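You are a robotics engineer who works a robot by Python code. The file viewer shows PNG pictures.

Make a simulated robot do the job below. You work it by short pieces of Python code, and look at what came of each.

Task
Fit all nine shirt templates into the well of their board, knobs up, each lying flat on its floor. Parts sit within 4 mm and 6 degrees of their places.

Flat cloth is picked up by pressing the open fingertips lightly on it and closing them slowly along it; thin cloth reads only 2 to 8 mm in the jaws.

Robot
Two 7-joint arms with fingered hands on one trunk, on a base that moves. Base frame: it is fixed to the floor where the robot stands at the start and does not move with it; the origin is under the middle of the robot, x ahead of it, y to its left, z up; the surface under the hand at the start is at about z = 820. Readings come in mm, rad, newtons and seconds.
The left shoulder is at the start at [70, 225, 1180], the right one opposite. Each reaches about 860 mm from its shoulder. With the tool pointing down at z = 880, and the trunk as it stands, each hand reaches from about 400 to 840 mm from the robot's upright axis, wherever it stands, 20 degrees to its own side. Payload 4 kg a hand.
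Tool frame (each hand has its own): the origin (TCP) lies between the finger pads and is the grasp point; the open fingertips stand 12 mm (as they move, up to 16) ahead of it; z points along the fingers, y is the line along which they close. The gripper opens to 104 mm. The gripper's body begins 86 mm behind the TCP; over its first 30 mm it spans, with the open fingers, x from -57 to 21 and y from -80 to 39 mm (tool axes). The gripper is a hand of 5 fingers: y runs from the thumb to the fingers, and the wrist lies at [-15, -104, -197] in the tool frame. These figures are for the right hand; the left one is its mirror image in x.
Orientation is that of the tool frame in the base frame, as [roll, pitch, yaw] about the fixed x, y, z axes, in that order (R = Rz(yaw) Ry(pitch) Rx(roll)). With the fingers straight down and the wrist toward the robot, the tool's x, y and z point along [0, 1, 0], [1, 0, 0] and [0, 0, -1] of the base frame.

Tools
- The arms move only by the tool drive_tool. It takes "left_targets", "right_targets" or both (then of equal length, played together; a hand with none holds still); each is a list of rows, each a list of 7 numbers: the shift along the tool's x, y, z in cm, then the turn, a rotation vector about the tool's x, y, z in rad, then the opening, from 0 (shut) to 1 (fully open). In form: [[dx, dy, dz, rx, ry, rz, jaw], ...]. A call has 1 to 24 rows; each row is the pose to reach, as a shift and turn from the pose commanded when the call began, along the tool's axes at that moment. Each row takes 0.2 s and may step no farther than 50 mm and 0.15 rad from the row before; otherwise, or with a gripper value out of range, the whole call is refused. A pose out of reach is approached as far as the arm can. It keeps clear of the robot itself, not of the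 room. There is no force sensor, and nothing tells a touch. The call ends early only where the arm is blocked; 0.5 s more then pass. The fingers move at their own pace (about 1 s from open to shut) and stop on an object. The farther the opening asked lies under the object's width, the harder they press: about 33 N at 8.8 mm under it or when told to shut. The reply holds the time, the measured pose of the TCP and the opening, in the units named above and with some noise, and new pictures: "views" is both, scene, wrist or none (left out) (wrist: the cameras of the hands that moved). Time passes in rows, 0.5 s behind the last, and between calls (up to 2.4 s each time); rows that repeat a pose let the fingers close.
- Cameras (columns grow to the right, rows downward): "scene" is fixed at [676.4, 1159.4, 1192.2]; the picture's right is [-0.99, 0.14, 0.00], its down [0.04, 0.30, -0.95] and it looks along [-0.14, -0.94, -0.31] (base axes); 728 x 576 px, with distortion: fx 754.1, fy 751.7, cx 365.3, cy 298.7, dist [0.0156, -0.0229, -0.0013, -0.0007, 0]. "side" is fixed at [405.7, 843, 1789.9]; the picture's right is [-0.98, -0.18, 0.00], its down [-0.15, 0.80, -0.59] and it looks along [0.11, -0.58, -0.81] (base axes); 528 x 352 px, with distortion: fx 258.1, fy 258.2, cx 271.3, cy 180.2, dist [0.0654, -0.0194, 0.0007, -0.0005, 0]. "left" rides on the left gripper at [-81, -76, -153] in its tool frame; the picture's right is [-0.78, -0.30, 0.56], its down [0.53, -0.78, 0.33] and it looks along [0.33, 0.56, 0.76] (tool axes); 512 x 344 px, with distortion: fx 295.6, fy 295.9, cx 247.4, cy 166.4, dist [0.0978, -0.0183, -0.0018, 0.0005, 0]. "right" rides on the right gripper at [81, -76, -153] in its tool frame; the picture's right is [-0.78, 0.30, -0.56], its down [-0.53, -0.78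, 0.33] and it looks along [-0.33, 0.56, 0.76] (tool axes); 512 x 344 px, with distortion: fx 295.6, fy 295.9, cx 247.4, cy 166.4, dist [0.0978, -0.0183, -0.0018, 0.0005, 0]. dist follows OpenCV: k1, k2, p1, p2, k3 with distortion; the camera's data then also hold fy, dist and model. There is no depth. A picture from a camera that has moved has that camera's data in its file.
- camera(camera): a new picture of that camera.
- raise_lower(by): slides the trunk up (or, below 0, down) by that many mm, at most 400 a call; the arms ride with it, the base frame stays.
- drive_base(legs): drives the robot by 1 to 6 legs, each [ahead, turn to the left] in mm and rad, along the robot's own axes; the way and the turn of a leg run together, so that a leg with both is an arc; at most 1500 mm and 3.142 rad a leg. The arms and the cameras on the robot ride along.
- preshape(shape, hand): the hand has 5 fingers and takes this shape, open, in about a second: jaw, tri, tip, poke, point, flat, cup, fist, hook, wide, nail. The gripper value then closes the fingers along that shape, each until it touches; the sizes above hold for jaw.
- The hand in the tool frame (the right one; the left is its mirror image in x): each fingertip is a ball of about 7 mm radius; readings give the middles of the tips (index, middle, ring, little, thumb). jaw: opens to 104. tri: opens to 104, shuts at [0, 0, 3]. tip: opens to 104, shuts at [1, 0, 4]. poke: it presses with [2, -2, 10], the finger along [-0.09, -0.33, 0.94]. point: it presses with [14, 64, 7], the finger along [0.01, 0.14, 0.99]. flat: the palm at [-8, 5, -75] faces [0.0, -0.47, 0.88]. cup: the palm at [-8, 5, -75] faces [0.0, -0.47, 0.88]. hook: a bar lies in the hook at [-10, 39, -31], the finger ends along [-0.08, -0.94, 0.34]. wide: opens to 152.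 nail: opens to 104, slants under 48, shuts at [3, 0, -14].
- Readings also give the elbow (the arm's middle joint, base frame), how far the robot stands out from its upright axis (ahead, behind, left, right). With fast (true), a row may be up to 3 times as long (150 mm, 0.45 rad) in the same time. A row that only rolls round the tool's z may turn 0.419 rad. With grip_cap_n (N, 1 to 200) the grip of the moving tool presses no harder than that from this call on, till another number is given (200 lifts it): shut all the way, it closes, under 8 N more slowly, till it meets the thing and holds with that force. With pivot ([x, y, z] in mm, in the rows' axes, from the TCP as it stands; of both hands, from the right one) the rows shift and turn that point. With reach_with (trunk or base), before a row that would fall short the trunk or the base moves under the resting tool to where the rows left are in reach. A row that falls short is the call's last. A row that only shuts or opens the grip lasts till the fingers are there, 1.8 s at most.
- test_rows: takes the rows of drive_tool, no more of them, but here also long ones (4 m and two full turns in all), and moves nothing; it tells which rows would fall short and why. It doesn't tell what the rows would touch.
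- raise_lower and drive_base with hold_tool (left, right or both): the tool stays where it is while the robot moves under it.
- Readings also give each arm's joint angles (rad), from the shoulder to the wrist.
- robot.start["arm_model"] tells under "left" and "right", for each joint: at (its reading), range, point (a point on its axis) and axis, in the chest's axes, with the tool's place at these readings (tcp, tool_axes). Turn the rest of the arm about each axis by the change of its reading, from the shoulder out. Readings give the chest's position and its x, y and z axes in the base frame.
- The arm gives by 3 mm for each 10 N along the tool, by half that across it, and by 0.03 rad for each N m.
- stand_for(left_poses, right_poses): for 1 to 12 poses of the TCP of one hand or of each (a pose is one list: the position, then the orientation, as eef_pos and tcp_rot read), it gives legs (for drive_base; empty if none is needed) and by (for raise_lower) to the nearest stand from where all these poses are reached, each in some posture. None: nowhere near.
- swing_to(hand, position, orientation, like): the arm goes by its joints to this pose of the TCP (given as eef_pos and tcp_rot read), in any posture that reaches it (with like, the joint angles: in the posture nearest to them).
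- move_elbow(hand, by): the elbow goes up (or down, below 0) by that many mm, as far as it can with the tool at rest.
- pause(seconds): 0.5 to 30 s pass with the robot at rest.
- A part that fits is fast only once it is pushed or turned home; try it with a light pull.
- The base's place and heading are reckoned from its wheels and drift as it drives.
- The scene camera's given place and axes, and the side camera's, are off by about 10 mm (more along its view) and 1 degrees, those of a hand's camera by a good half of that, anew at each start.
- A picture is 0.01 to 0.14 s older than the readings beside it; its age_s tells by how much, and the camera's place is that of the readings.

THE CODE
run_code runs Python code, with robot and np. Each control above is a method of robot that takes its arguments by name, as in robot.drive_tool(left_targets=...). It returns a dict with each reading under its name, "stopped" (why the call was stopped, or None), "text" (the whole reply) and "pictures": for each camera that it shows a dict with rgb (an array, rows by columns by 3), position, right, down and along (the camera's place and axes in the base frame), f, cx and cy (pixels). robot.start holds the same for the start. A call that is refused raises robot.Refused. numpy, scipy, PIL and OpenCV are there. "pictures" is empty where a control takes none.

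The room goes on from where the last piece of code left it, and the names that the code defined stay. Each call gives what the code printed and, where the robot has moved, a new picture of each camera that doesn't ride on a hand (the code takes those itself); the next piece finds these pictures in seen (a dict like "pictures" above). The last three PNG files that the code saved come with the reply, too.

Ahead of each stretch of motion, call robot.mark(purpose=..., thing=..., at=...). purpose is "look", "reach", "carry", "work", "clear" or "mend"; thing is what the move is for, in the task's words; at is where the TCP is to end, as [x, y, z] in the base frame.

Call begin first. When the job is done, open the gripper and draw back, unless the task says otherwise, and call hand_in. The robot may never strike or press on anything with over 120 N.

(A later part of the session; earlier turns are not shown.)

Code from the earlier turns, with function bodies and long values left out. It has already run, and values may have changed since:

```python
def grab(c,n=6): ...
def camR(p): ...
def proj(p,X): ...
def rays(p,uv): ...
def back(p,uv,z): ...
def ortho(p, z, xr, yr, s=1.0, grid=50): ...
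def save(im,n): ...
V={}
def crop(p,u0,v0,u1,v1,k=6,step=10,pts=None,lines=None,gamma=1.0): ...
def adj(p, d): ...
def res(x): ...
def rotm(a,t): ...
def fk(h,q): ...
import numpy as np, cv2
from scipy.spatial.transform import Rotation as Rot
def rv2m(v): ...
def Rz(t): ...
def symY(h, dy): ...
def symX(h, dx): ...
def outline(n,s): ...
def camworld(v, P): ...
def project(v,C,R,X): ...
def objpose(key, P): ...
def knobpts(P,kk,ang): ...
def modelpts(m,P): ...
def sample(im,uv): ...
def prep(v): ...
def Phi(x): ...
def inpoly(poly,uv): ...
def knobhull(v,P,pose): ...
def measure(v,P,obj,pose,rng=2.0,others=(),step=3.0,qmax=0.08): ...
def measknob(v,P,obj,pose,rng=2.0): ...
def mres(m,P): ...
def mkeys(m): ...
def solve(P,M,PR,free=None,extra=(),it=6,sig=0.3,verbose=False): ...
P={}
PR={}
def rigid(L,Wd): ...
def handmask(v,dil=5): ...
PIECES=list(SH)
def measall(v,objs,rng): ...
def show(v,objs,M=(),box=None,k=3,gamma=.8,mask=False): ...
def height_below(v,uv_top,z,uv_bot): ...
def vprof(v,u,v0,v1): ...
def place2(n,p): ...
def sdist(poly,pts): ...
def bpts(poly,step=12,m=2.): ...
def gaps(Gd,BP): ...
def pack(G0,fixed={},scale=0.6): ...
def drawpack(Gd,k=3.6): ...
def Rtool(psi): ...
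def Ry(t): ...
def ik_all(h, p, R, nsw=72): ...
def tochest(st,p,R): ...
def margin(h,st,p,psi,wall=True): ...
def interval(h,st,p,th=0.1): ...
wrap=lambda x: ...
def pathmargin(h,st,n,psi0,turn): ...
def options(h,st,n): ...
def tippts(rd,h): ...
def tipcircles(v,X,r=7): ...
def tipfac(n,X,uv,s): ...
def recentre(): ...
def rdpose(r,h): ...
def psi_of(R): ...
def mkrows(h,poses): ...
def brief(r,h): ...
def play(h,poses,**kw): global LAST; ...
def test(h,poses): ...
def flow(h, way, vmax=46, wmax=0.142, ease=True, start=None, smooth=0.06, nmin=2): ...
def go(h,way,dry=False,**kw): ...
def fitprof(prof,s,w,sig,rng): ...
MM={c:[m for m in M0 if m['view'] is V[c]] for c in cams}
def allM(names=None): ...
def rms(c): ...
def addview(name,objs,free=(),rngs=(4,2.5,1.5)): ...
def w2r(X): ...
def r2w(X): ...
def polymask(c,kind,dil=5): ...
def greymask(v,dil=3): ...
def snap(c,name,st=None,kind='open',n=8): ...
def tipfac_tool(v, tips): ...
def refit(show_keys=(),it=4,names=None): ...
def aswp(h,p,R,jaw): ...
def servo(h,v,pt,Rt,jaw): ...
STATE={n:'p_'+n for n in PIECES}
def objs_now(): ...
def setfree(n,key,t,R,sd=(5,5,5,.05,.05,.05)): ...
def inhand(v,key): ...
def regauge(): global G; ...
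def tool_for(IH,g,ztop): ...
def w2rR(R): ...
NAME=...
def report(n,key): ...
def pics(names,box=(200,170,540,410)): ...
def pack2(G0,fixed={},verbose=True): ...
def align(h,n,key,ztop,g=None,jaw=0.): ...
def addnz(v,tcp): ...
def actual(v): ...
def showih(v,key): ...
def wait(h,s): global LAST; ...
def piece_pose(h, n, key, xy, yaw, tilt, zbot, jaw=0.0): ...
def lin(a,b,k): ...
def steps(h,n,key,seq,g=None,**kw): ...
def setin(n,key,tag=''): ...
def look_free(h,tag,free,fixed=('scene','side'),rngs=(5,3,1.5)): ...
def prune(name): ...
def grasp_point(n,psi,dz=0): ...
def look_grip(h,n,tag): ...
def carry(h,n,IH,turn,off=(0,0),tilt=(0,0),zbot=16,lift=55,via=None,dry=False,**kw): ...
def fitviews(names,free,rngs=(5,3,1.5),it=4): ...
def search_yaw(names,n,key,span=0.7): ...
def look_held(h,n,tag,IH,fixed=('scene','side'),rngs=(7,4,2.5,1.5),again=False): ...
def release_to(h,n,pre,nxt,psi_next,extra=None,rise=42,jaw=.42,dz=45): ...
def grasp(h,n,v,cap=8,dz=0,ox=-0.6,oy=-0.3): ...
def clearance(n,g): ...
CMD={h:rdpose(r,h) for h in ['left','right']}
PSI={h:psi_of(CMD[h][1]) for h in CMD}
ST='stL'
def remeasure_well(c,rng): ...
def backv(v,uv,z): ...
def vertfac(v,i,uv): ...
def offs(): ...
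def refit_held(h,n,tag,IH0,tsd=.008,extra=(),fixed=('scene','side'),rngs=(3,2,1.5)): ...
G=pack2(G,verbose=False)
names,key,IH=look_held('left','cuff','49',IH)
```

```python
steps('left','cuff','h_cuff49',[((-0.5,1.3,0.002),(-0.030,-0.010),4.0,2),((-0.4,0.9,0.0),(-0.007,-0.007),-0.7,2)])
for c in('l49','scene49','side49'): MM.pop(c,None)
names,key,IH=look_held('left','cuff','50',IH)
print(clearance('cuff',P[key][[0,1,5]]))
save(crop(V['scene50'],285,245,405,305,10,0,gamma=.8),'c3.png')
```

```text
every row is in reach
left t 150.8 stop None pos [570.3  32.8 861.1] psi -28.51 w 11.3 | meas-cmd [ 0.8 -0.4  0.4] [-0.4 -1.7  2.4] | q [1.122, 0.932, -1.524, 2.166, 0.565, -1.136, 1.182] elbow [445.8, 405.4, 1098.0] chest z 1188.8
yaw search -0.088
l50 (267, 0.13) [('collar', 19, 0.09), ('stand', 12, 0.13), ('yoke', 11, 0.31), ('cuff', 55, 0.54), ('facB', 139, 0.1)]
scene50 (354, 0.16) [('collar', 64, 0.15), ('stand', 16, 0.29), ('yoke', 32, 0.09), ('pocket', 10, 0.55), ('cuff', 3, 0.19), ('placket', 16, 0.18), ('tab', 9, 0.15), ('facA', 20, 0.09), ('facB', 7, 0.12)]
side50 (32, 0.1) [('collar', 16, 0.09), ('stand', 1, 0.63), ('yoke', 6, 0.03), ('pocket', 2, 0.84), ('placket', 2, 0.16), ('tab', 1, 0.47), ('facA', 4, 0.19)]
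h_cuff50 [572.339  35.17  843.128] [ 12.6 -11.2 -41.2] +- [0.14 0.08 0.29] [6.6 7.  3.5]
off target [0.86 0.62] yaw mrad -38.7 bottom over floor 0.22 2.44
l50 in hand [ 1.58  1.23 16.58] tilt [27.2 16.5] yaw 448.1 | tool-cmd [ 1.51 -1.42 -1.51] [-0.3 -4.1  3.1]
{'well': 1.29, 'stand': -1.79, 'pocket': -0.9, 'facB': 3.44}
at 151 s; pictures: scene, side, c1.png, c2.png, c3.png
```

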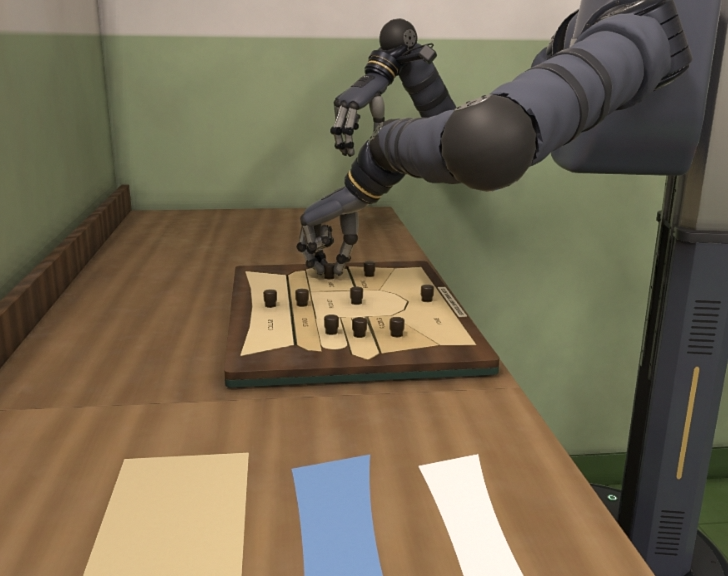

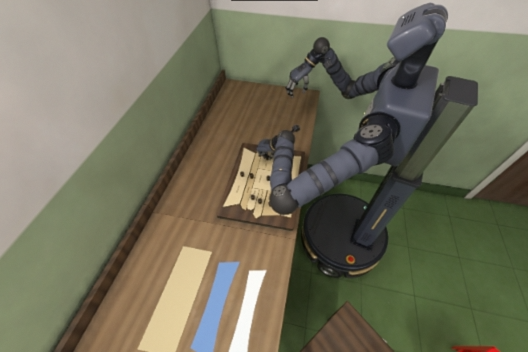

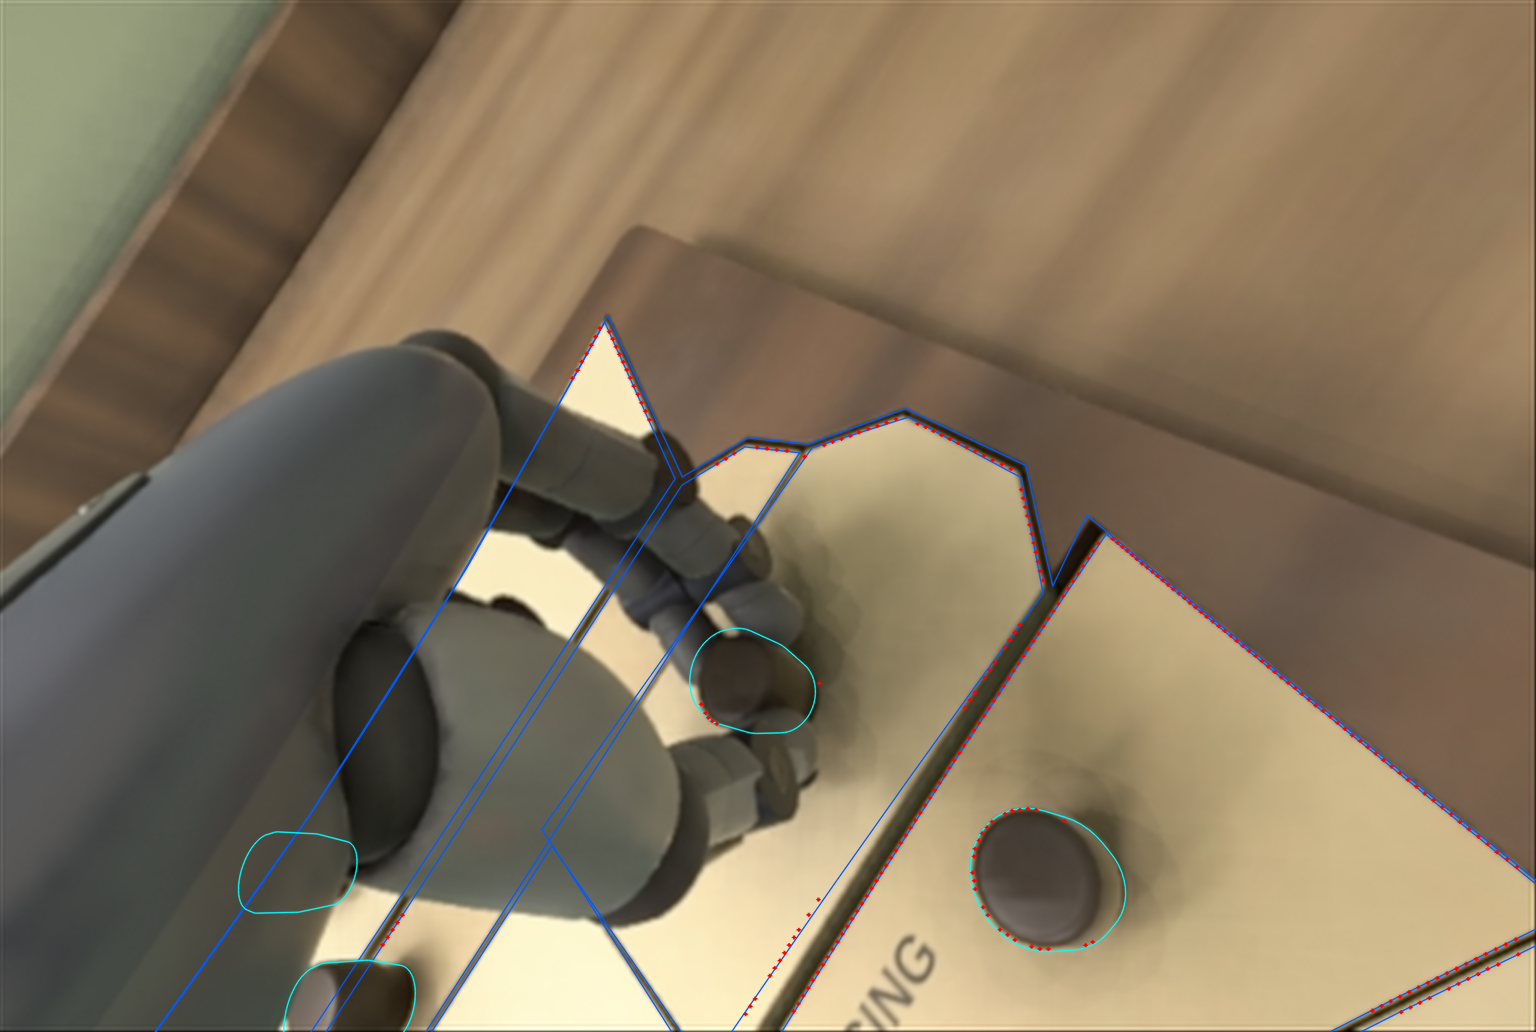

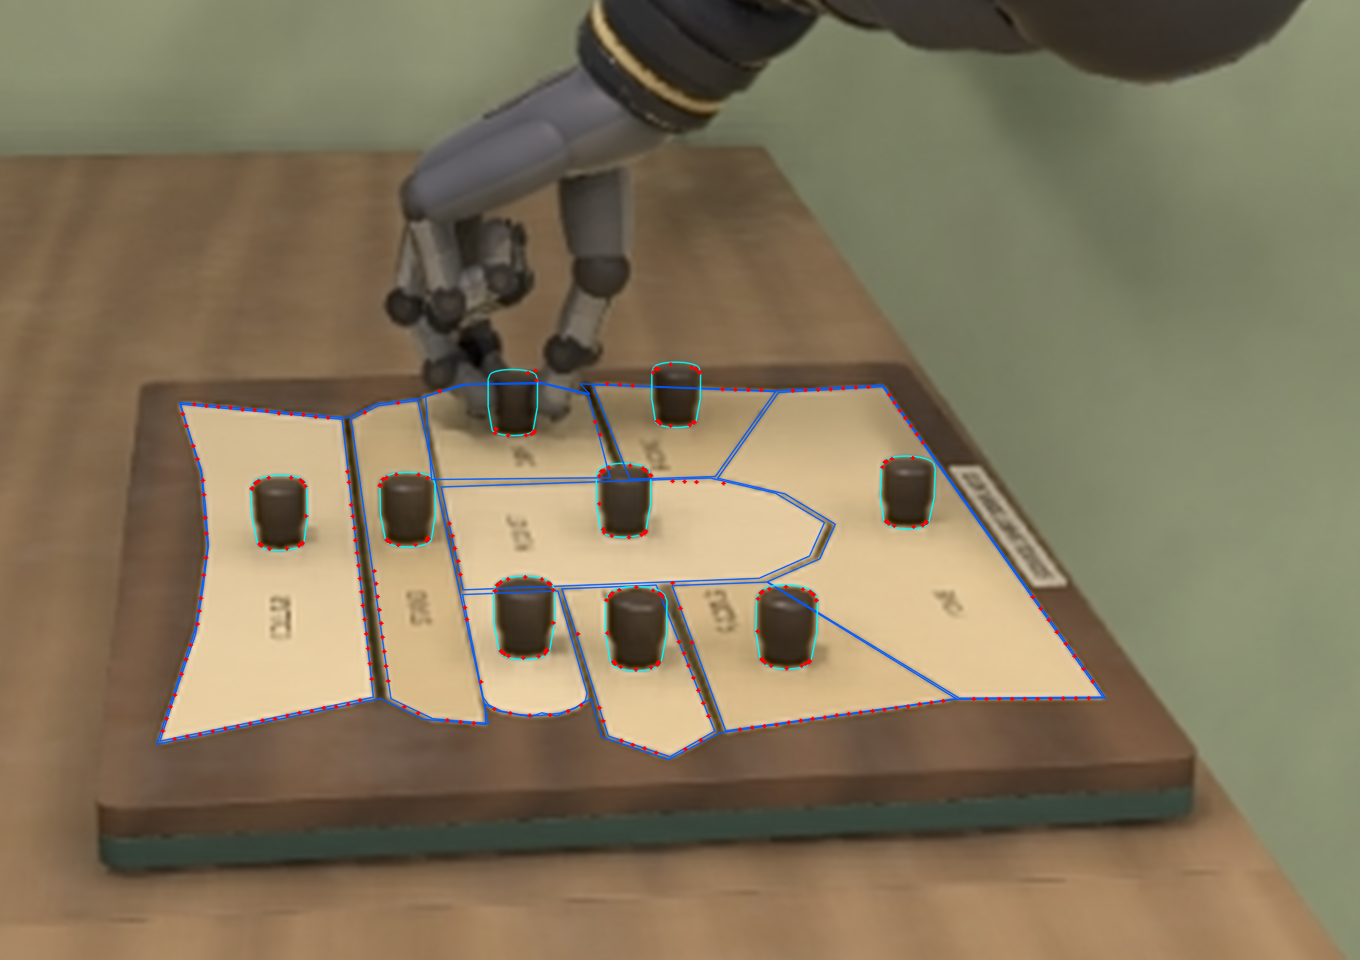

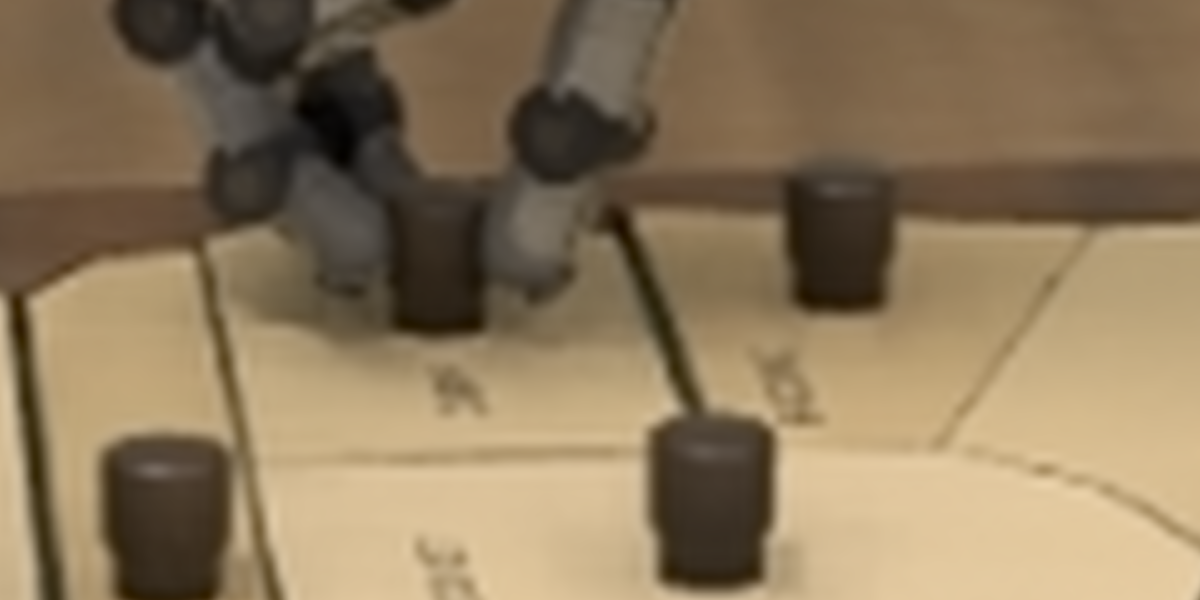

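```python
P['h_cuff50'][5]=G['cuff'][2]; P['n_l50'][:]=0
IH49=inhand(V['l49'],'h_cuff49')
names,key,IH=refit_held('left','cuff','50',IH49,tsd=.012,extra=['p_pocket_in'])
offs(); print(clearance('cuff',P[key][[0,1,5]]))
v=V['l50']; C0,R0c=camworld(v,P); pa,Ra=actual(v)
Ct=Ra.T@(C0-pa); Rt_=R0c@Ra
Wl=place2('well',P['p_well']); Wl=np.c_[Wl,np.full(len(Wl),842.)]
kn=np.array([np.r_[G[n][:2],850] for n in PIECES])
for p,ps in [((430,230,1000),-28),((450,300,1010),-28),((440,290,1020),-10),((420,300,1030),-20),((450,330,1020),-40),((430,330,1040),-25)]:
    R=Rtool(np.radians(ps)); C=np.array(p)+R@Ct; Rc=Rt_@R.T; u=project(v,C,Rc,np.vstack([Wl,kn])); ui=np.round(u).astype(int)
    ok=(ui[:,0]>=0)&(ui[:,0]<512)&(ui[:,1]>=0)&(ui[:,1]<344); ui[~ok]=0; vis=ok&~V['l46']['mask'][ui[:,1],ui[:,0]]
    print(p,ps,vis[:-9].mean().round(2),vis[-9:].sum())
```

```text
l50 (273, 0.12) [('collar', 19, 0.1), ('stand', 12, 0.11), ('yoke', 11, 0.33), ('pocket', 1, 0.17), ('cuff', 55, 0.12), ('facB', 139, 0.11)]
scene50 (355, 0.15) [('collar', 64, 0.15), ('stand', 16, 0.29), ('yoke', 32, 0.09), ('pocket', 8, 0.26), ('cuff', 3, 0.23), ('placket', 16, 0.18), ('tab', 9, 0.15), ('facA', 20, 0.09), ('facB', 7, 0.12)]
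side50 (33, 0.11) [('collar', 16, 0.09), ('stand', 1, 0.63), ('yoke', 6, 0.03), ('pocket', 3, 0.62), ('placket', 2, 0.16), ('tab', 1, 0.47), ('facA', 4, 0.19)]
h_cuff50 [571.28   35.218 841.797] [ -5.7 -14.2  -3.9] +- [0.12 0.07 0.23] [5.4 5.5 3.1]
p_pocket_in [543.131 156.555  -0.009] [] +- [0.16 0.58 0.01] []
off target [-0.2   0.66] yaw mrad -1.4 bottom over floor -0.91 0.67
l50 in hand [ 1.14  0.25 17.92] tilt [12.4  5.2] yaw 485.5 | tool-cmd [ 1.51 -1.42 -1.49] [-0.2 -4.   3. ]
collar [ 1.21 -0.07] 1.0
stand [-0.96  1.17] 6.6
yoke [-0.99  0.76] -0.4
pocket [-0.47  1.03] -6.9
placket [-0.08 -0.44] 7.1
tab [-0.03  1.45] 0.4
facA [-2.22  0.49] -8.1
facB [-2.36 -0.62] -0.7
{'well': 1.61, 'stand': 1.62, 'pocket': 2.03, 'facB': 4.17}
(430, 230, 1000) -28 0.55 8
(450, 300, 1010) -28 0.45 9
(440, 290, 1020) -10 0.42 8
(420, 300, 1030) -20 0.3 9
(450, 330, 1020) -40 0.52 9
(430, 330, 1040) -25 0.42 9
at 151 s; pictures: c1.png, c2.png
```

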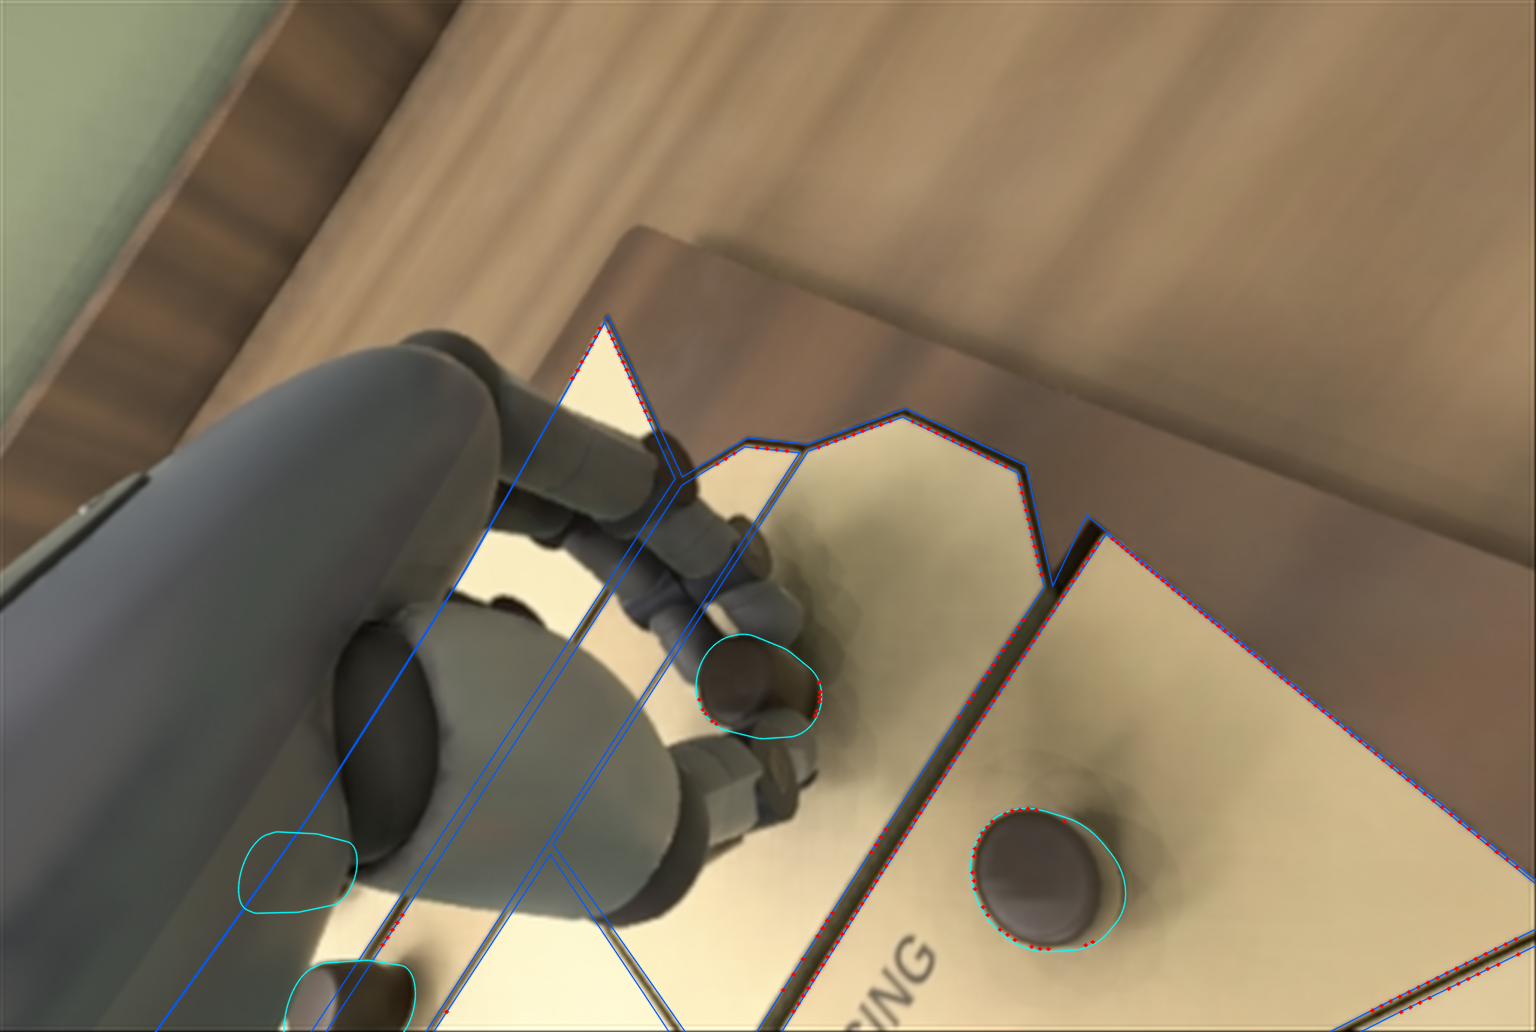

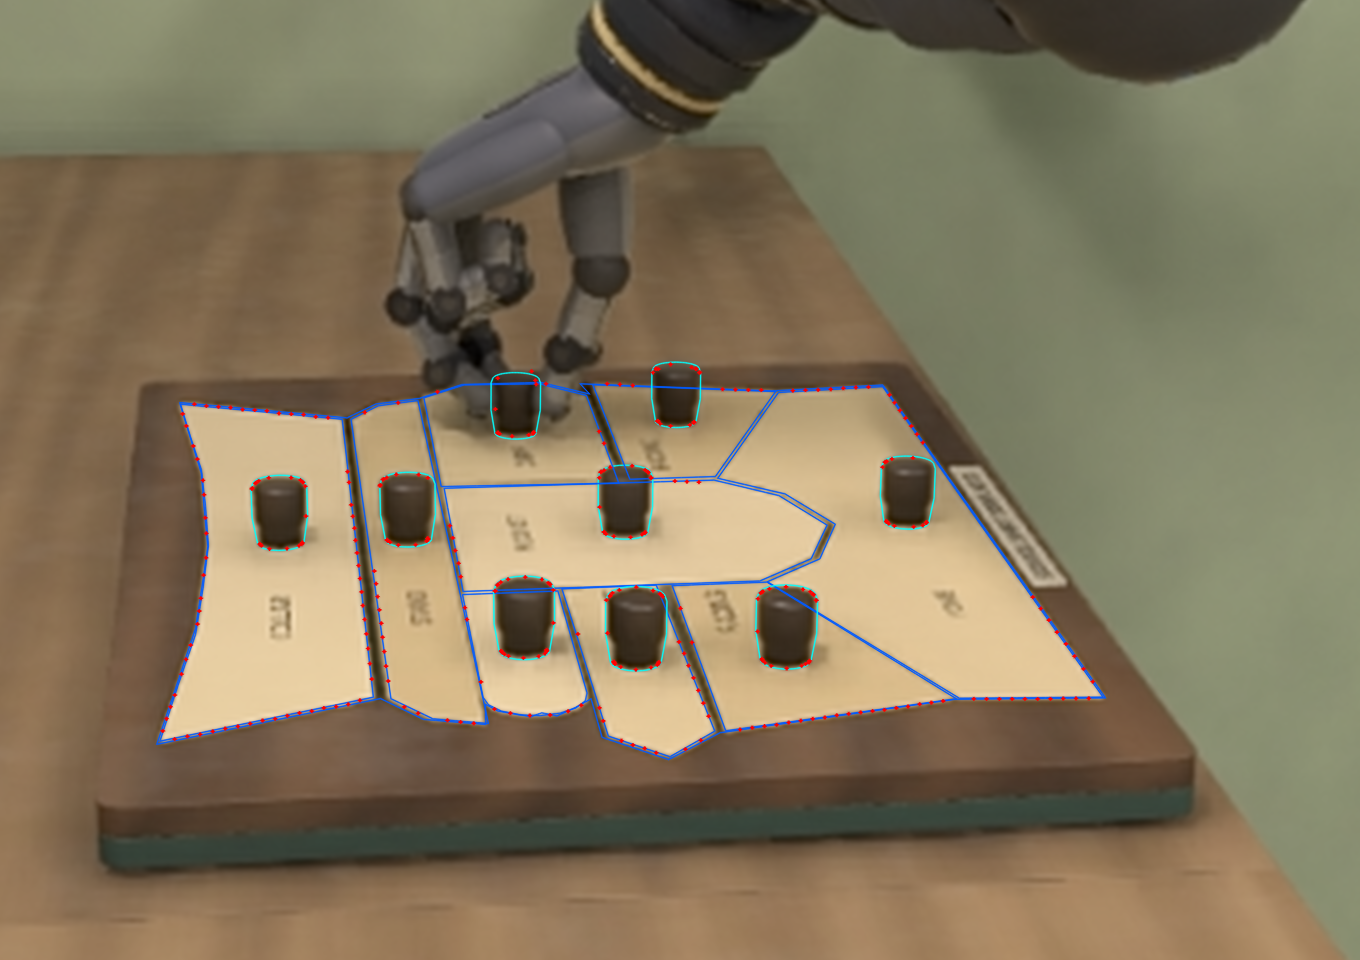

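```python
h='left'; p0=CMD[h][0]; tl=Rot.from_matrix(CMD[h][1]@Rtool(PSI[h]).T).as_rotvec(); end=np.array([455,325,1020.])
way=[(p0+[0,0,38],PSI[h],.36,tl),(p0+[-15,35,75],PSI[h],.55,tl*.5),(end,np.radians(-40),1.0)]
poses,_=flow(h,way); assert test(h,poses)
robot.mark(purpose='clear',thing=NAME['cuff'],at=end.tolist())
play(h,[(*CMD[h],0.30)]); r=go(h,way)
setin('cuff','h_cuff50')
for c in('l50','scene50','side50'): MM.pop(c,None)
names=look_free('left','51',[STATE[n] for n in PIECES])
offs()
save(crop(V['l51'],150,0,512,344,3.2,0,gamma=.9),'c1.png'); save(show(V['l51'],objs_now(),MM['l51'],(150,0,512,344),k=3.2),'c2.png'); save(crop(V['scene51'],215,245,510,395,5,0,gamma=.9),'c3.png')
```

```text
every row is in reach
left t 152.3 stop None pos [570.4  33.  861.1] psi -28.28 w 30.7 | meas-cmd [ 0.9 -0.2  0.4] [-0.9 -2.6  6.4] | q [1.121, 0.932, -1.524, 2.166, 0.565, -1.136, 1.182] elbow [443.2, 404.2, 1096.6] chest z 1188.8
10 rows
every row is in reach
left t 154.8 stop None pos [ 454.1  324.7 1019.1] psi -39.81 w 96.7 | meas-cmd [-0.9 -0.3 -0.9] [-1.7 -2.   3.3] | q [1.449, 2.189, -1.377, 2.386, 1.861, -0.956, -0.29] elbow [94.7, 525.1, 1210.5] chest z 1184.5
l51 (332, 0.11) [('collar', 36, 0.11), ('stand', 1, 0.22), ('yoke', 66, 0.05), ('pocket', 6, 0.13), ('cuff', 1, 0.06), ('placket', 13, 0.1), ('tab', 4, 0.12), ('facA', 20, 0.13), ('facB', 1, 0.03)]
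scene51 (359, 0.14) [('collar', 66, 0.14), ('stand', 16, 0.31), ('yoke', 32, 0.1), ('pocket', 8, 0.32), ('cuff', 5, 0.11), ('placket', 16, 0.17), ('tab', 9, 0.14), ('facA', 20, 0.11), ('facB', 7, 0.09)]
side51 (41, 0.12) [('collar', 16, 0.11), ('yoke', 16, 0.4), ('cuff', 1, 0.04), ('placket', 2, 0.17), ('tab', 1, 0.46), ('facA', 4, 0.1), ('facB', 1, 0.02)]
p_collar_in [664.277 155.421  -0.002] [] +- [0.08 0.23 0.  ] []
p_stand_in [619.854 156.614   0.006] [] +- [0.17 0.24 0.  ] []
p_yoke_in [441.564 156.715  -0.003] [] +- [0.12 0.19 0.  ] []
p_pocket_in [543.146 156.116  -0.003] [] +- [0.14 0.21 0.01] []
p_cuff_in [570.775  35.219  -0.037] [] +- [0.29 0.7  0.01] []
p_placket_in [555.018 280.289   0.004] [] +- [0.13 0.2  0.  ] []
p_tab_in [589.07  267.022  -0.002] [] +- [0.14 0.21 0.01] []
p_facA_in [507.876 284.139  -0.005] [] +- [0.15 0.18 0.  ] []
p_facB_in [506.798  27.395  -0.005] [] +- [0.29 0.59 0.01] []
collar [1.32 0.15] 1.5
stand [-0.83  1.29] 8.8
yoke [-1.04  0.73] -0.6
pocket [-0.45  0.59] -0.6
cuff [-0.71  0.67] -34.3
placket [-0.16 -0.41] 6.4
tab [-0.07  1.57] 1.4
facA [-2.2   0.56] -11.7
facB [-2.49 -0.39] 2.0
at 157 s; pictures: scene, side, c1.png, c2.png, c3.png
```

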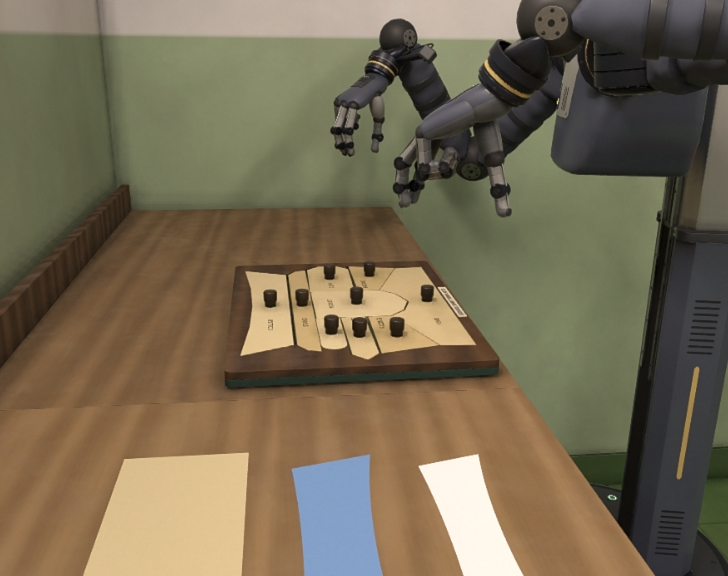

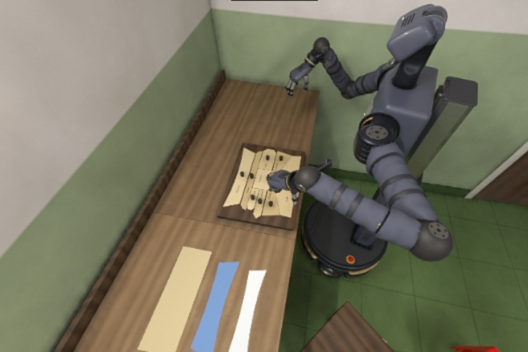

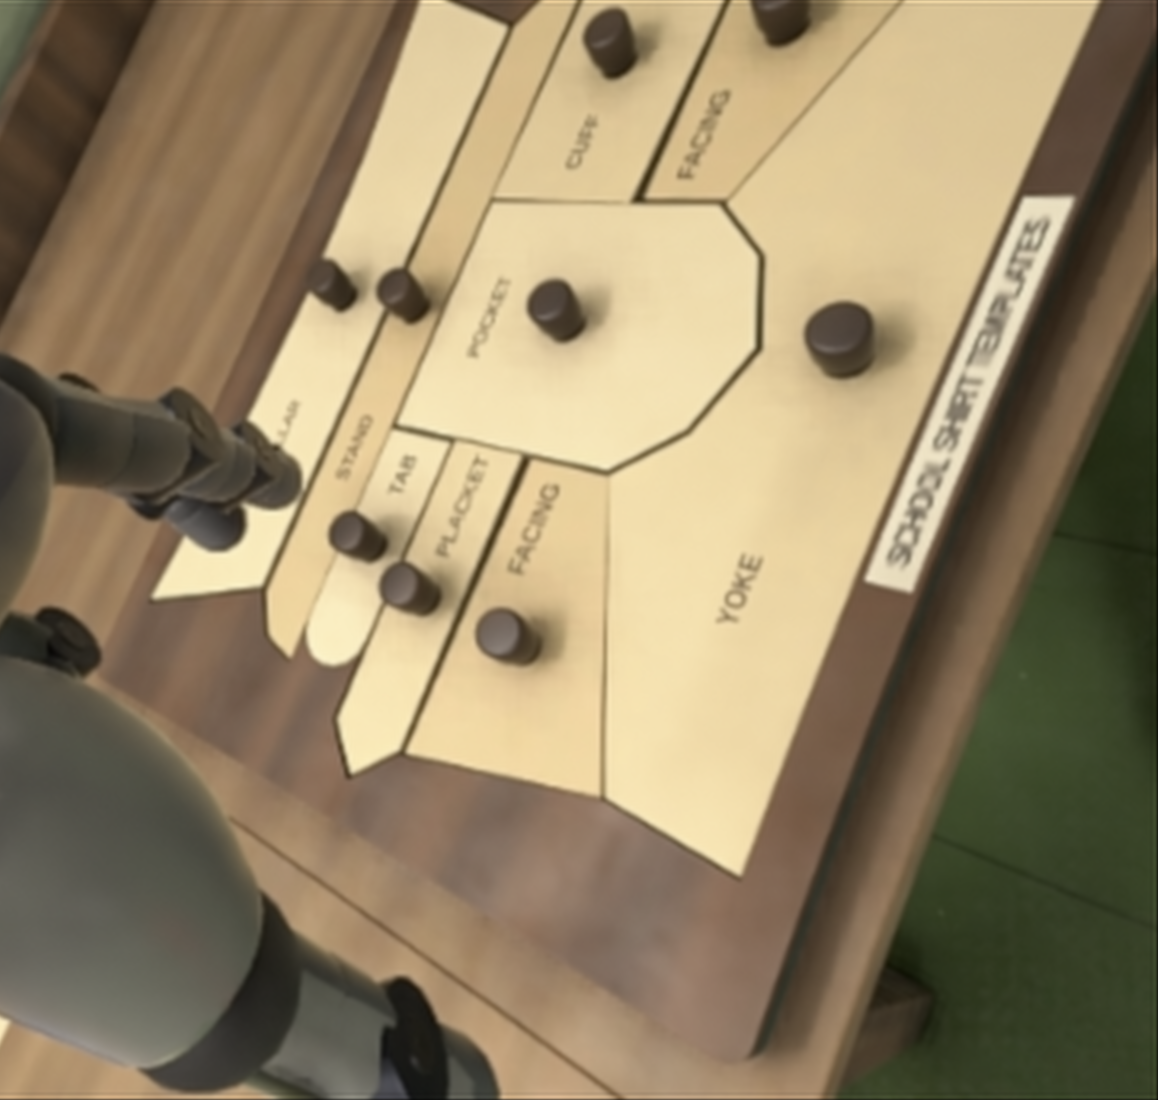

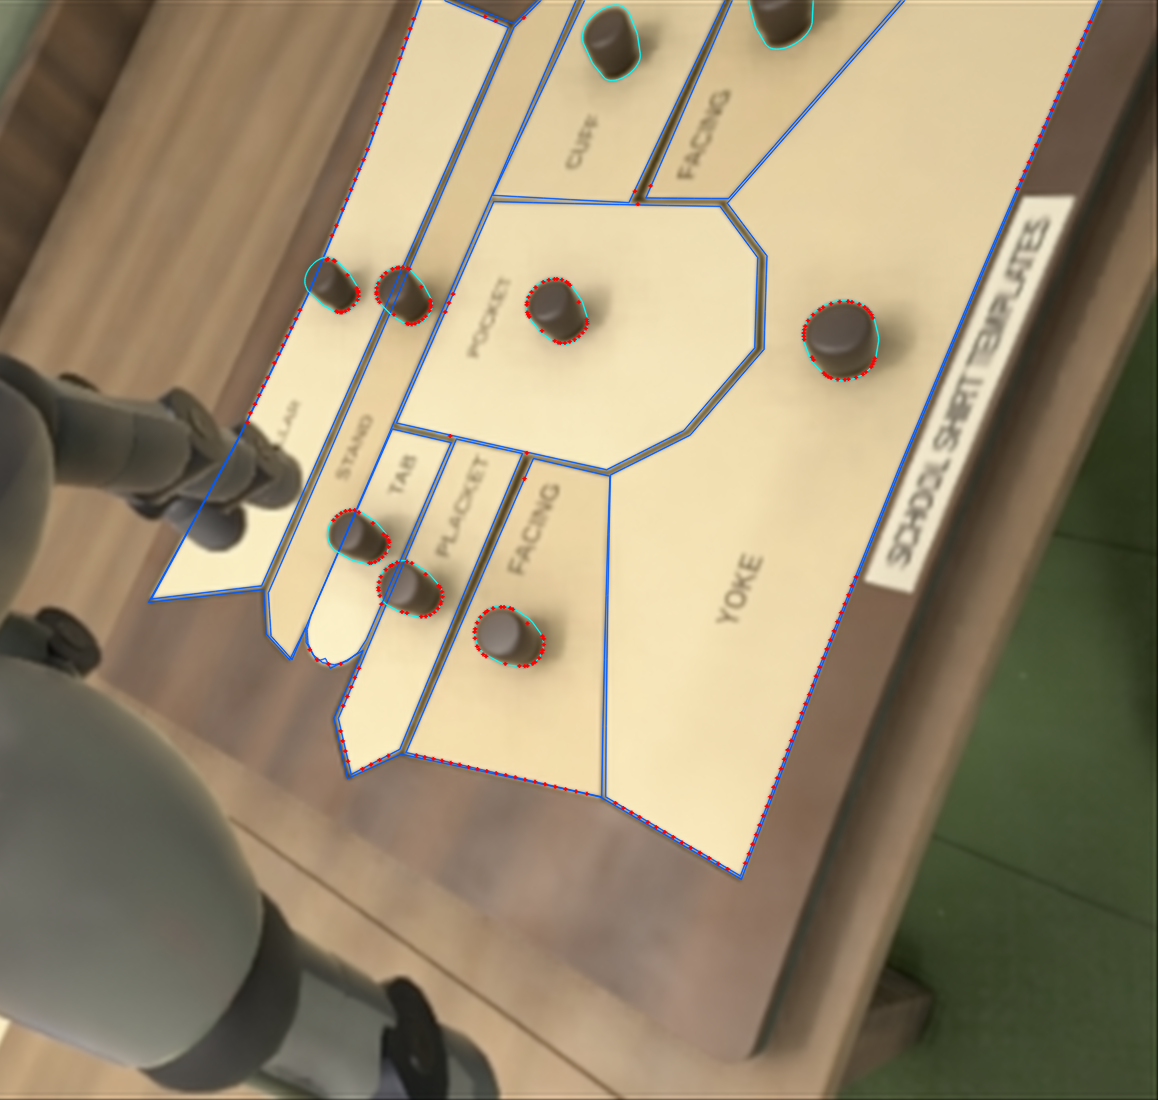

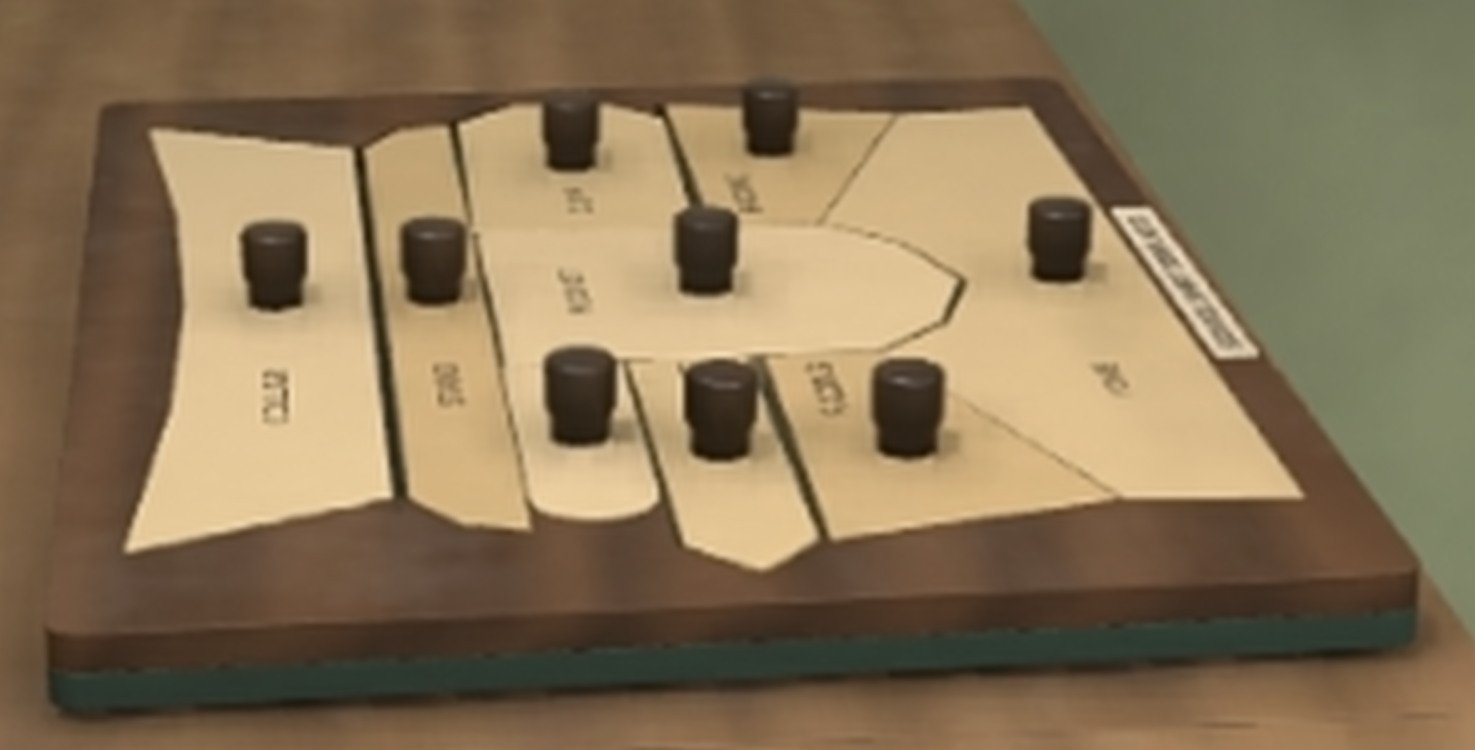

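```python
vr=snap('right','r51',ST,'open')
P['p_cuff_in'][2]=G['cuff'][2]; PR['p_cuff_in']=(P['p_cuff_in'].copy(),[3,3,.01])
names=['l51','scene51','side51','r51']
fitviews(names,[STATE[n] for n in PIECES],(4,2.5,1.5)); offs()
save(crop(vr,0,0,512,344,2.6,0,gamma=.9),'c1.png'); save(show(vr,objs_now(),MM['r51'],k=2.6),'c2.png')
ST0=dict(STATE)
for n in PIECES: setfree(n,'h_'+n+'F',*objpose(ST0[n],P),sd=(3,3,5,.02,.02,.01))
fitviews(names,['h_'+n+'F' for n in PIECES],(2,1.5))
for n in PIECES: print(n,'underside over floor at knob',round(P['h_'+n+'F'][2]-P['H'][1]-P['H'][2],2),end='  '); report(n,'h_'+n+'F')
STATE.update(ST0); print('well',P['p_well'])
```

```text
l51 (330, 0.11) [('collar', 35, 0.07), ('stand', 1, 0.16), ('yoke', 66, 0.05), ('pocket', 6, 0.14), ('placket', 13, 0.1), ('tab', 4, 0.12), ('facA', 20, 0.13), ('facB', 1, 0.02)]
scene51 (359, 0.14) [('collar', 65, 0.14), ('stand', 16, 0.3), ('yoke', 32, 0.1), ('pocket', 8, 0.32), ('cuff', 5, 0.31), ('placket', 16, 0.17), ('tab', 9, 0.14), ('facA', 20, 0.11), ('facB', 7, 0.08)]
side51 (41, 0.12) [('collar', 16, 0.11), ('yoke', 16, 0.4), ('cuff', 1, 0.02), ('placket', 2, 0.17), ('tab', 1, 0.46), ('facA', 4, 0.1), ('facB', 1, 0.08)]
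r51 (62, 0.09) [('collar', 14, 0.18), ('stand', 2, 0.09), ('cuff', 15, 0.24), ('facB', 31, 0.09)]
p_collar_in [664.287 155.429  -0.002] [] +- [0.08 0.22 0.  ] []
p_stand_in [619.813 156.624   0.005] [] +- [0.15 0.23 0.  ] []
p_yoke_in [441.563 156.714  -0.003] [] +- [0.12 0.18 0.  ] []
p_pocket_in [543.144 156.12   -0.003] [] +- [0.14 0.21 0.01] []
p_cuff_in [570.654  35.44   -0.01 ] [] +- [0.26 0.31 0.01] []
p_placket_in [555.017 280.295   0.004] [] +- [0.13 0.2  0.  ] []
p_tab_in [589.066 267.026  -0.002] [] +- [0.14 0.21 0.01] []
p_facA_in [507.874 284.14   -0.005] [] +- [0.15 0.18 0.  ] []
p_facB_in [506.787  26.976  -0.004] [] +- [0.21 0.35 0.  ] []
collar [1.33 0.16] 1.6
stand [-0.87  1.3 ] 8.0
yoke [-1.04  0.73] -0.5
pocket [-0.45  0.6 ] -0.7
cuff [-0.83  0.89] -7.1
placket [-0.16 -0.4 ] 6.5
tab [-0.07  1.58] 1.4
facA [-2.2   0.56] -11.6
facB [-2.5  -0.81] 2.8
l51 (332, 0.11) [('collar', 35, 0.07), ('stand', 1, 0.01), ('yoke', 66, 0.05), ('pocket', 6, 0.16), ('placket', 13, 0.09), ('tab', 4, 0.1), ('facA', 20, 0.14), ('facB', 1, 0.02)]
scene51 (361, 0.12) [('collar', 66, 0.12), ('stand', 16, 0.23), ('yoke', 32, 0.06), ('pocket', 8, 0.18), ('cuff', 5, 0.28), ('placket', 16, 0.17), ('tab', 10, 0.13), ('facA', 20, 0.11), ('facB', 7, 0.06)]
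side51 (41, 0.1) [('collar', 16, 0.09), ('yoke', 16, 0.39), ('cuff', 1, 0.02), ('placket', 2, 0.15), ('tab', 1, 0.43), ('facA', 4, 0.05), ('facB', 1, 0.11)]
r51 (62, 0.08) [('collar', 14, 0.17), ('stand', 2, 0.04), ('cuff', 15, 0.23), ('facB', 31, 0.09)]
h_collarF [664.274 154.996 841.752] [-1.1 -4.4 -2.1] +- [0.08 0.48 0.2 ] [0.8 5.1 0.9]
h_standF [619.713 156.119 841.739] [-0.7 14.3  4.4] +- [0.18 0.47 0.23] [ 1.4 12.9  2. ]
h_yokeF [441.445 156.17  841.598] [-0.7  0.9 -2.5] +- [0.14 0.42 0.19] [0.8 6.9 0.9]
h_pocketF [543.129 155.609 841.592] [ 7.5  1.8 -1.3] +- [0.16 0.47 0.27] [6.2 5.8 7.2]
h_cuffF [570.696  35.119 841.875] [  1.4   3.9 -13.5] +- [0.27 0.52 0.37] [6.9 8.7 7.8]
h_placketF [554.941 279.807 841.583] [-0.5 -0.5  4.6] +- [0.14 0.43 0.25] [ 4.3 10.1  3.7]
h_tabF [588.952 266.664 841.838] [-1.4  4.3 -1.5] +- [0.19 0.44 0.26] [ 5.8 14.   6. ]
h_facAF [507.712 283.697 841.639] [ 0.2  7.2 -4.6] +- [0.17 0.42 0.23] [4.9 6.7 4.3]
h_facBF [506.801  26.636 841.579] [-3.6 -1.3 -4.7] +- [0.23 0.54 0.28] [6.5 5.8 4.7]
collar underside over floor at knob -0.12  off target [ 1.32 -0.28] yaw mrad 1.5 bottom over floor -0.39 0.23
stand underside over floor at knob -0.14  off target [-0.97  0.79] yaw mrad 7.4 bottom over floor -0.43 0.17
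yoke underside over floor at knob -0.28  off target [-1.16  0.19] yaw mrad -0.0 bottom over floor -0.41 -0.14
pocket underside over floor at knob -0.28  off target [-0.47  0.08] yaw mrad 1.2 bottom over floor -0.81 0.2
cuff underside over floor at knob -0.0  off target [-0.79  0.57] yaw mrad -11.0 bottom over floor -0.19 0.22
placket underside over floor at knob -0.29  off target [-0.24 -0.89] yaw mrad 6.6 bottom over floor -0.33 -0.25
tab underside over floor at knob -0.04  off target [-0.19  1.22] yaw mrad 2.1 bottom over floor -0.16 0.11
facA underside over floor at knob -0.24  off target [-2.37  0.12] yaw mrad -11.4 bottom over floor -0.44 0.11
facB underside over floor at knob -0.3  off target [-2.49 -1.15] yaw mrad 2.0 bottom over floor -0.56 -0.07
well [557.201 155.492   0.002]
at 159 s; pictures: c1.png, c2.png
```

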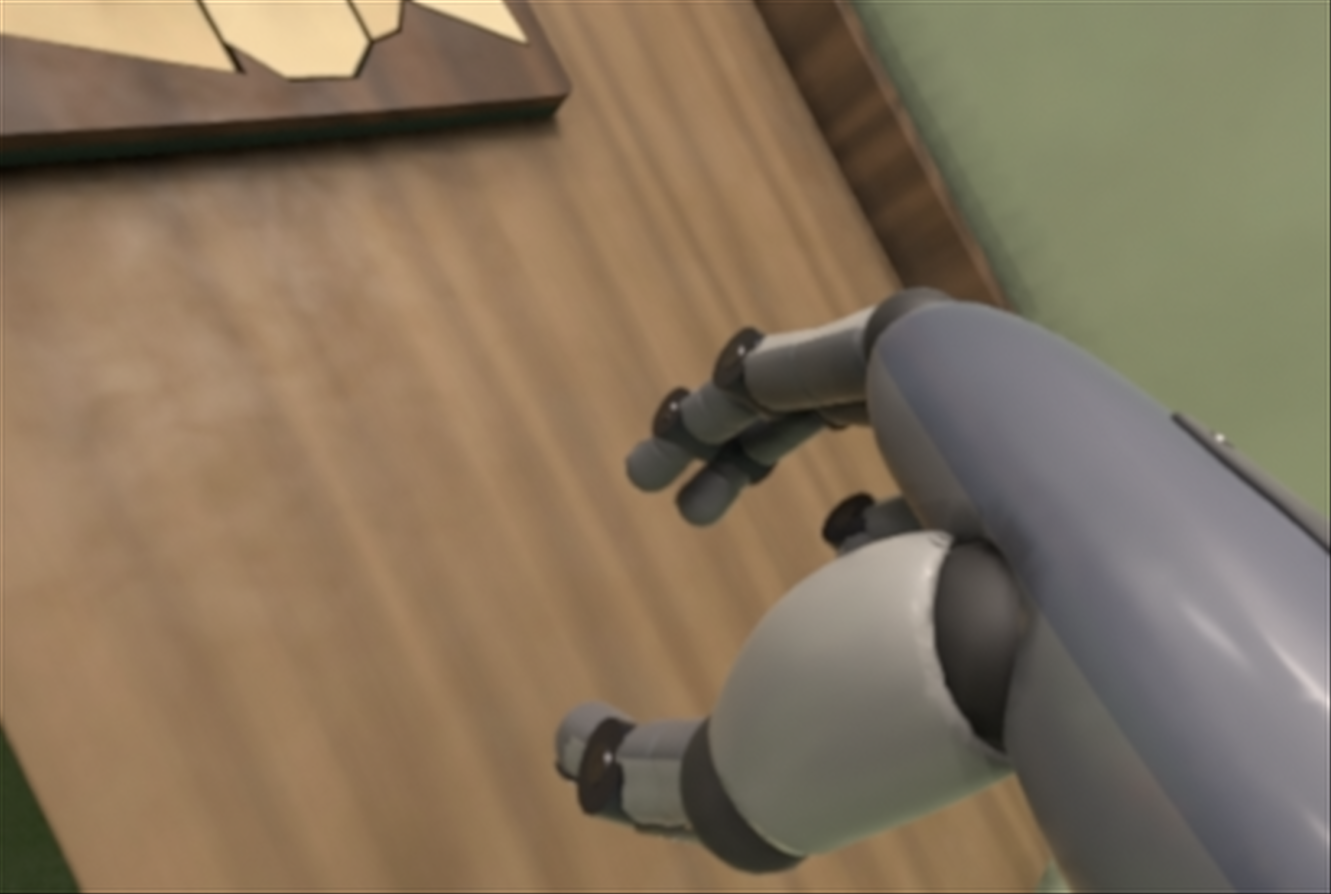

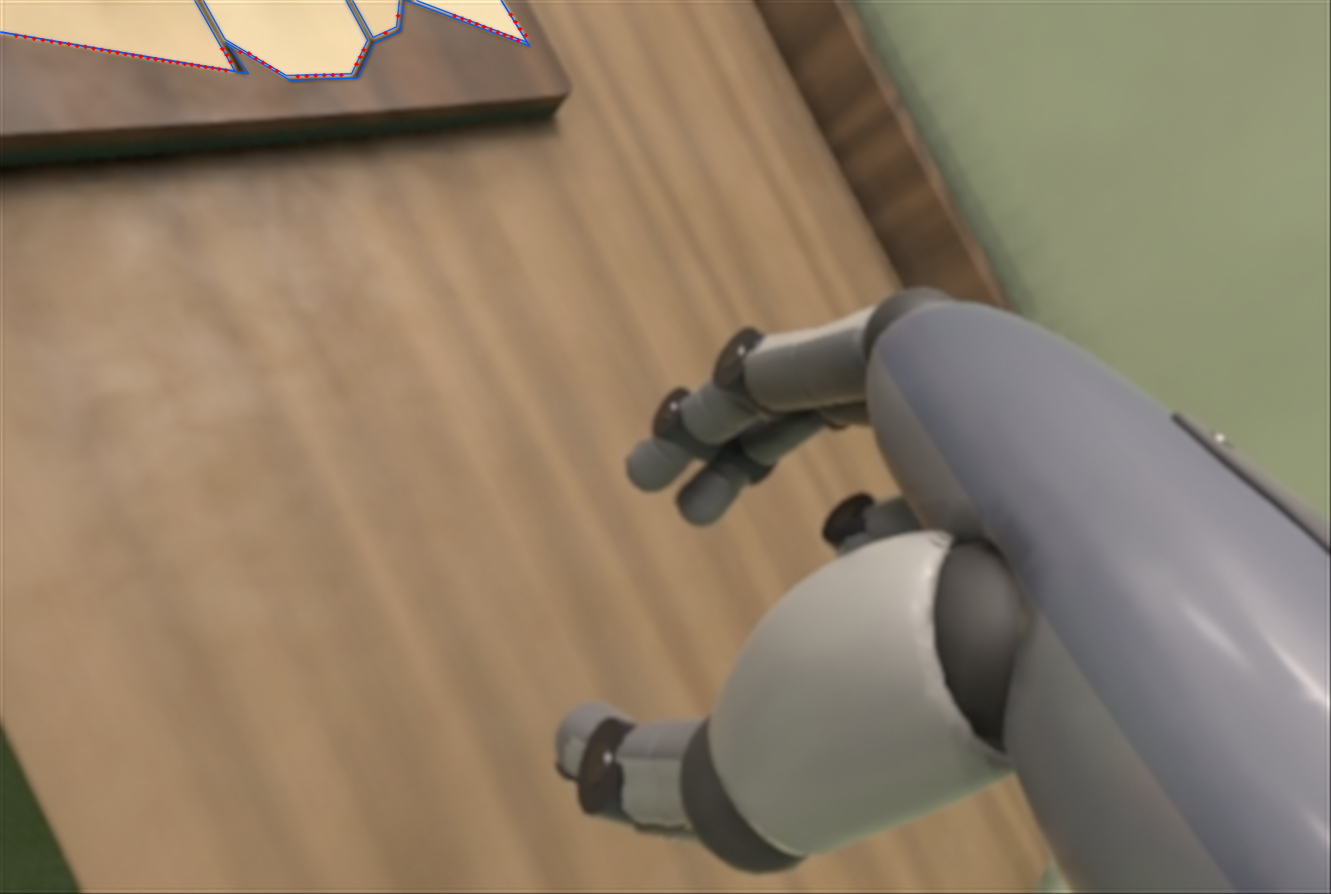

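Request:
hand_in()

```text
Handed in.
```

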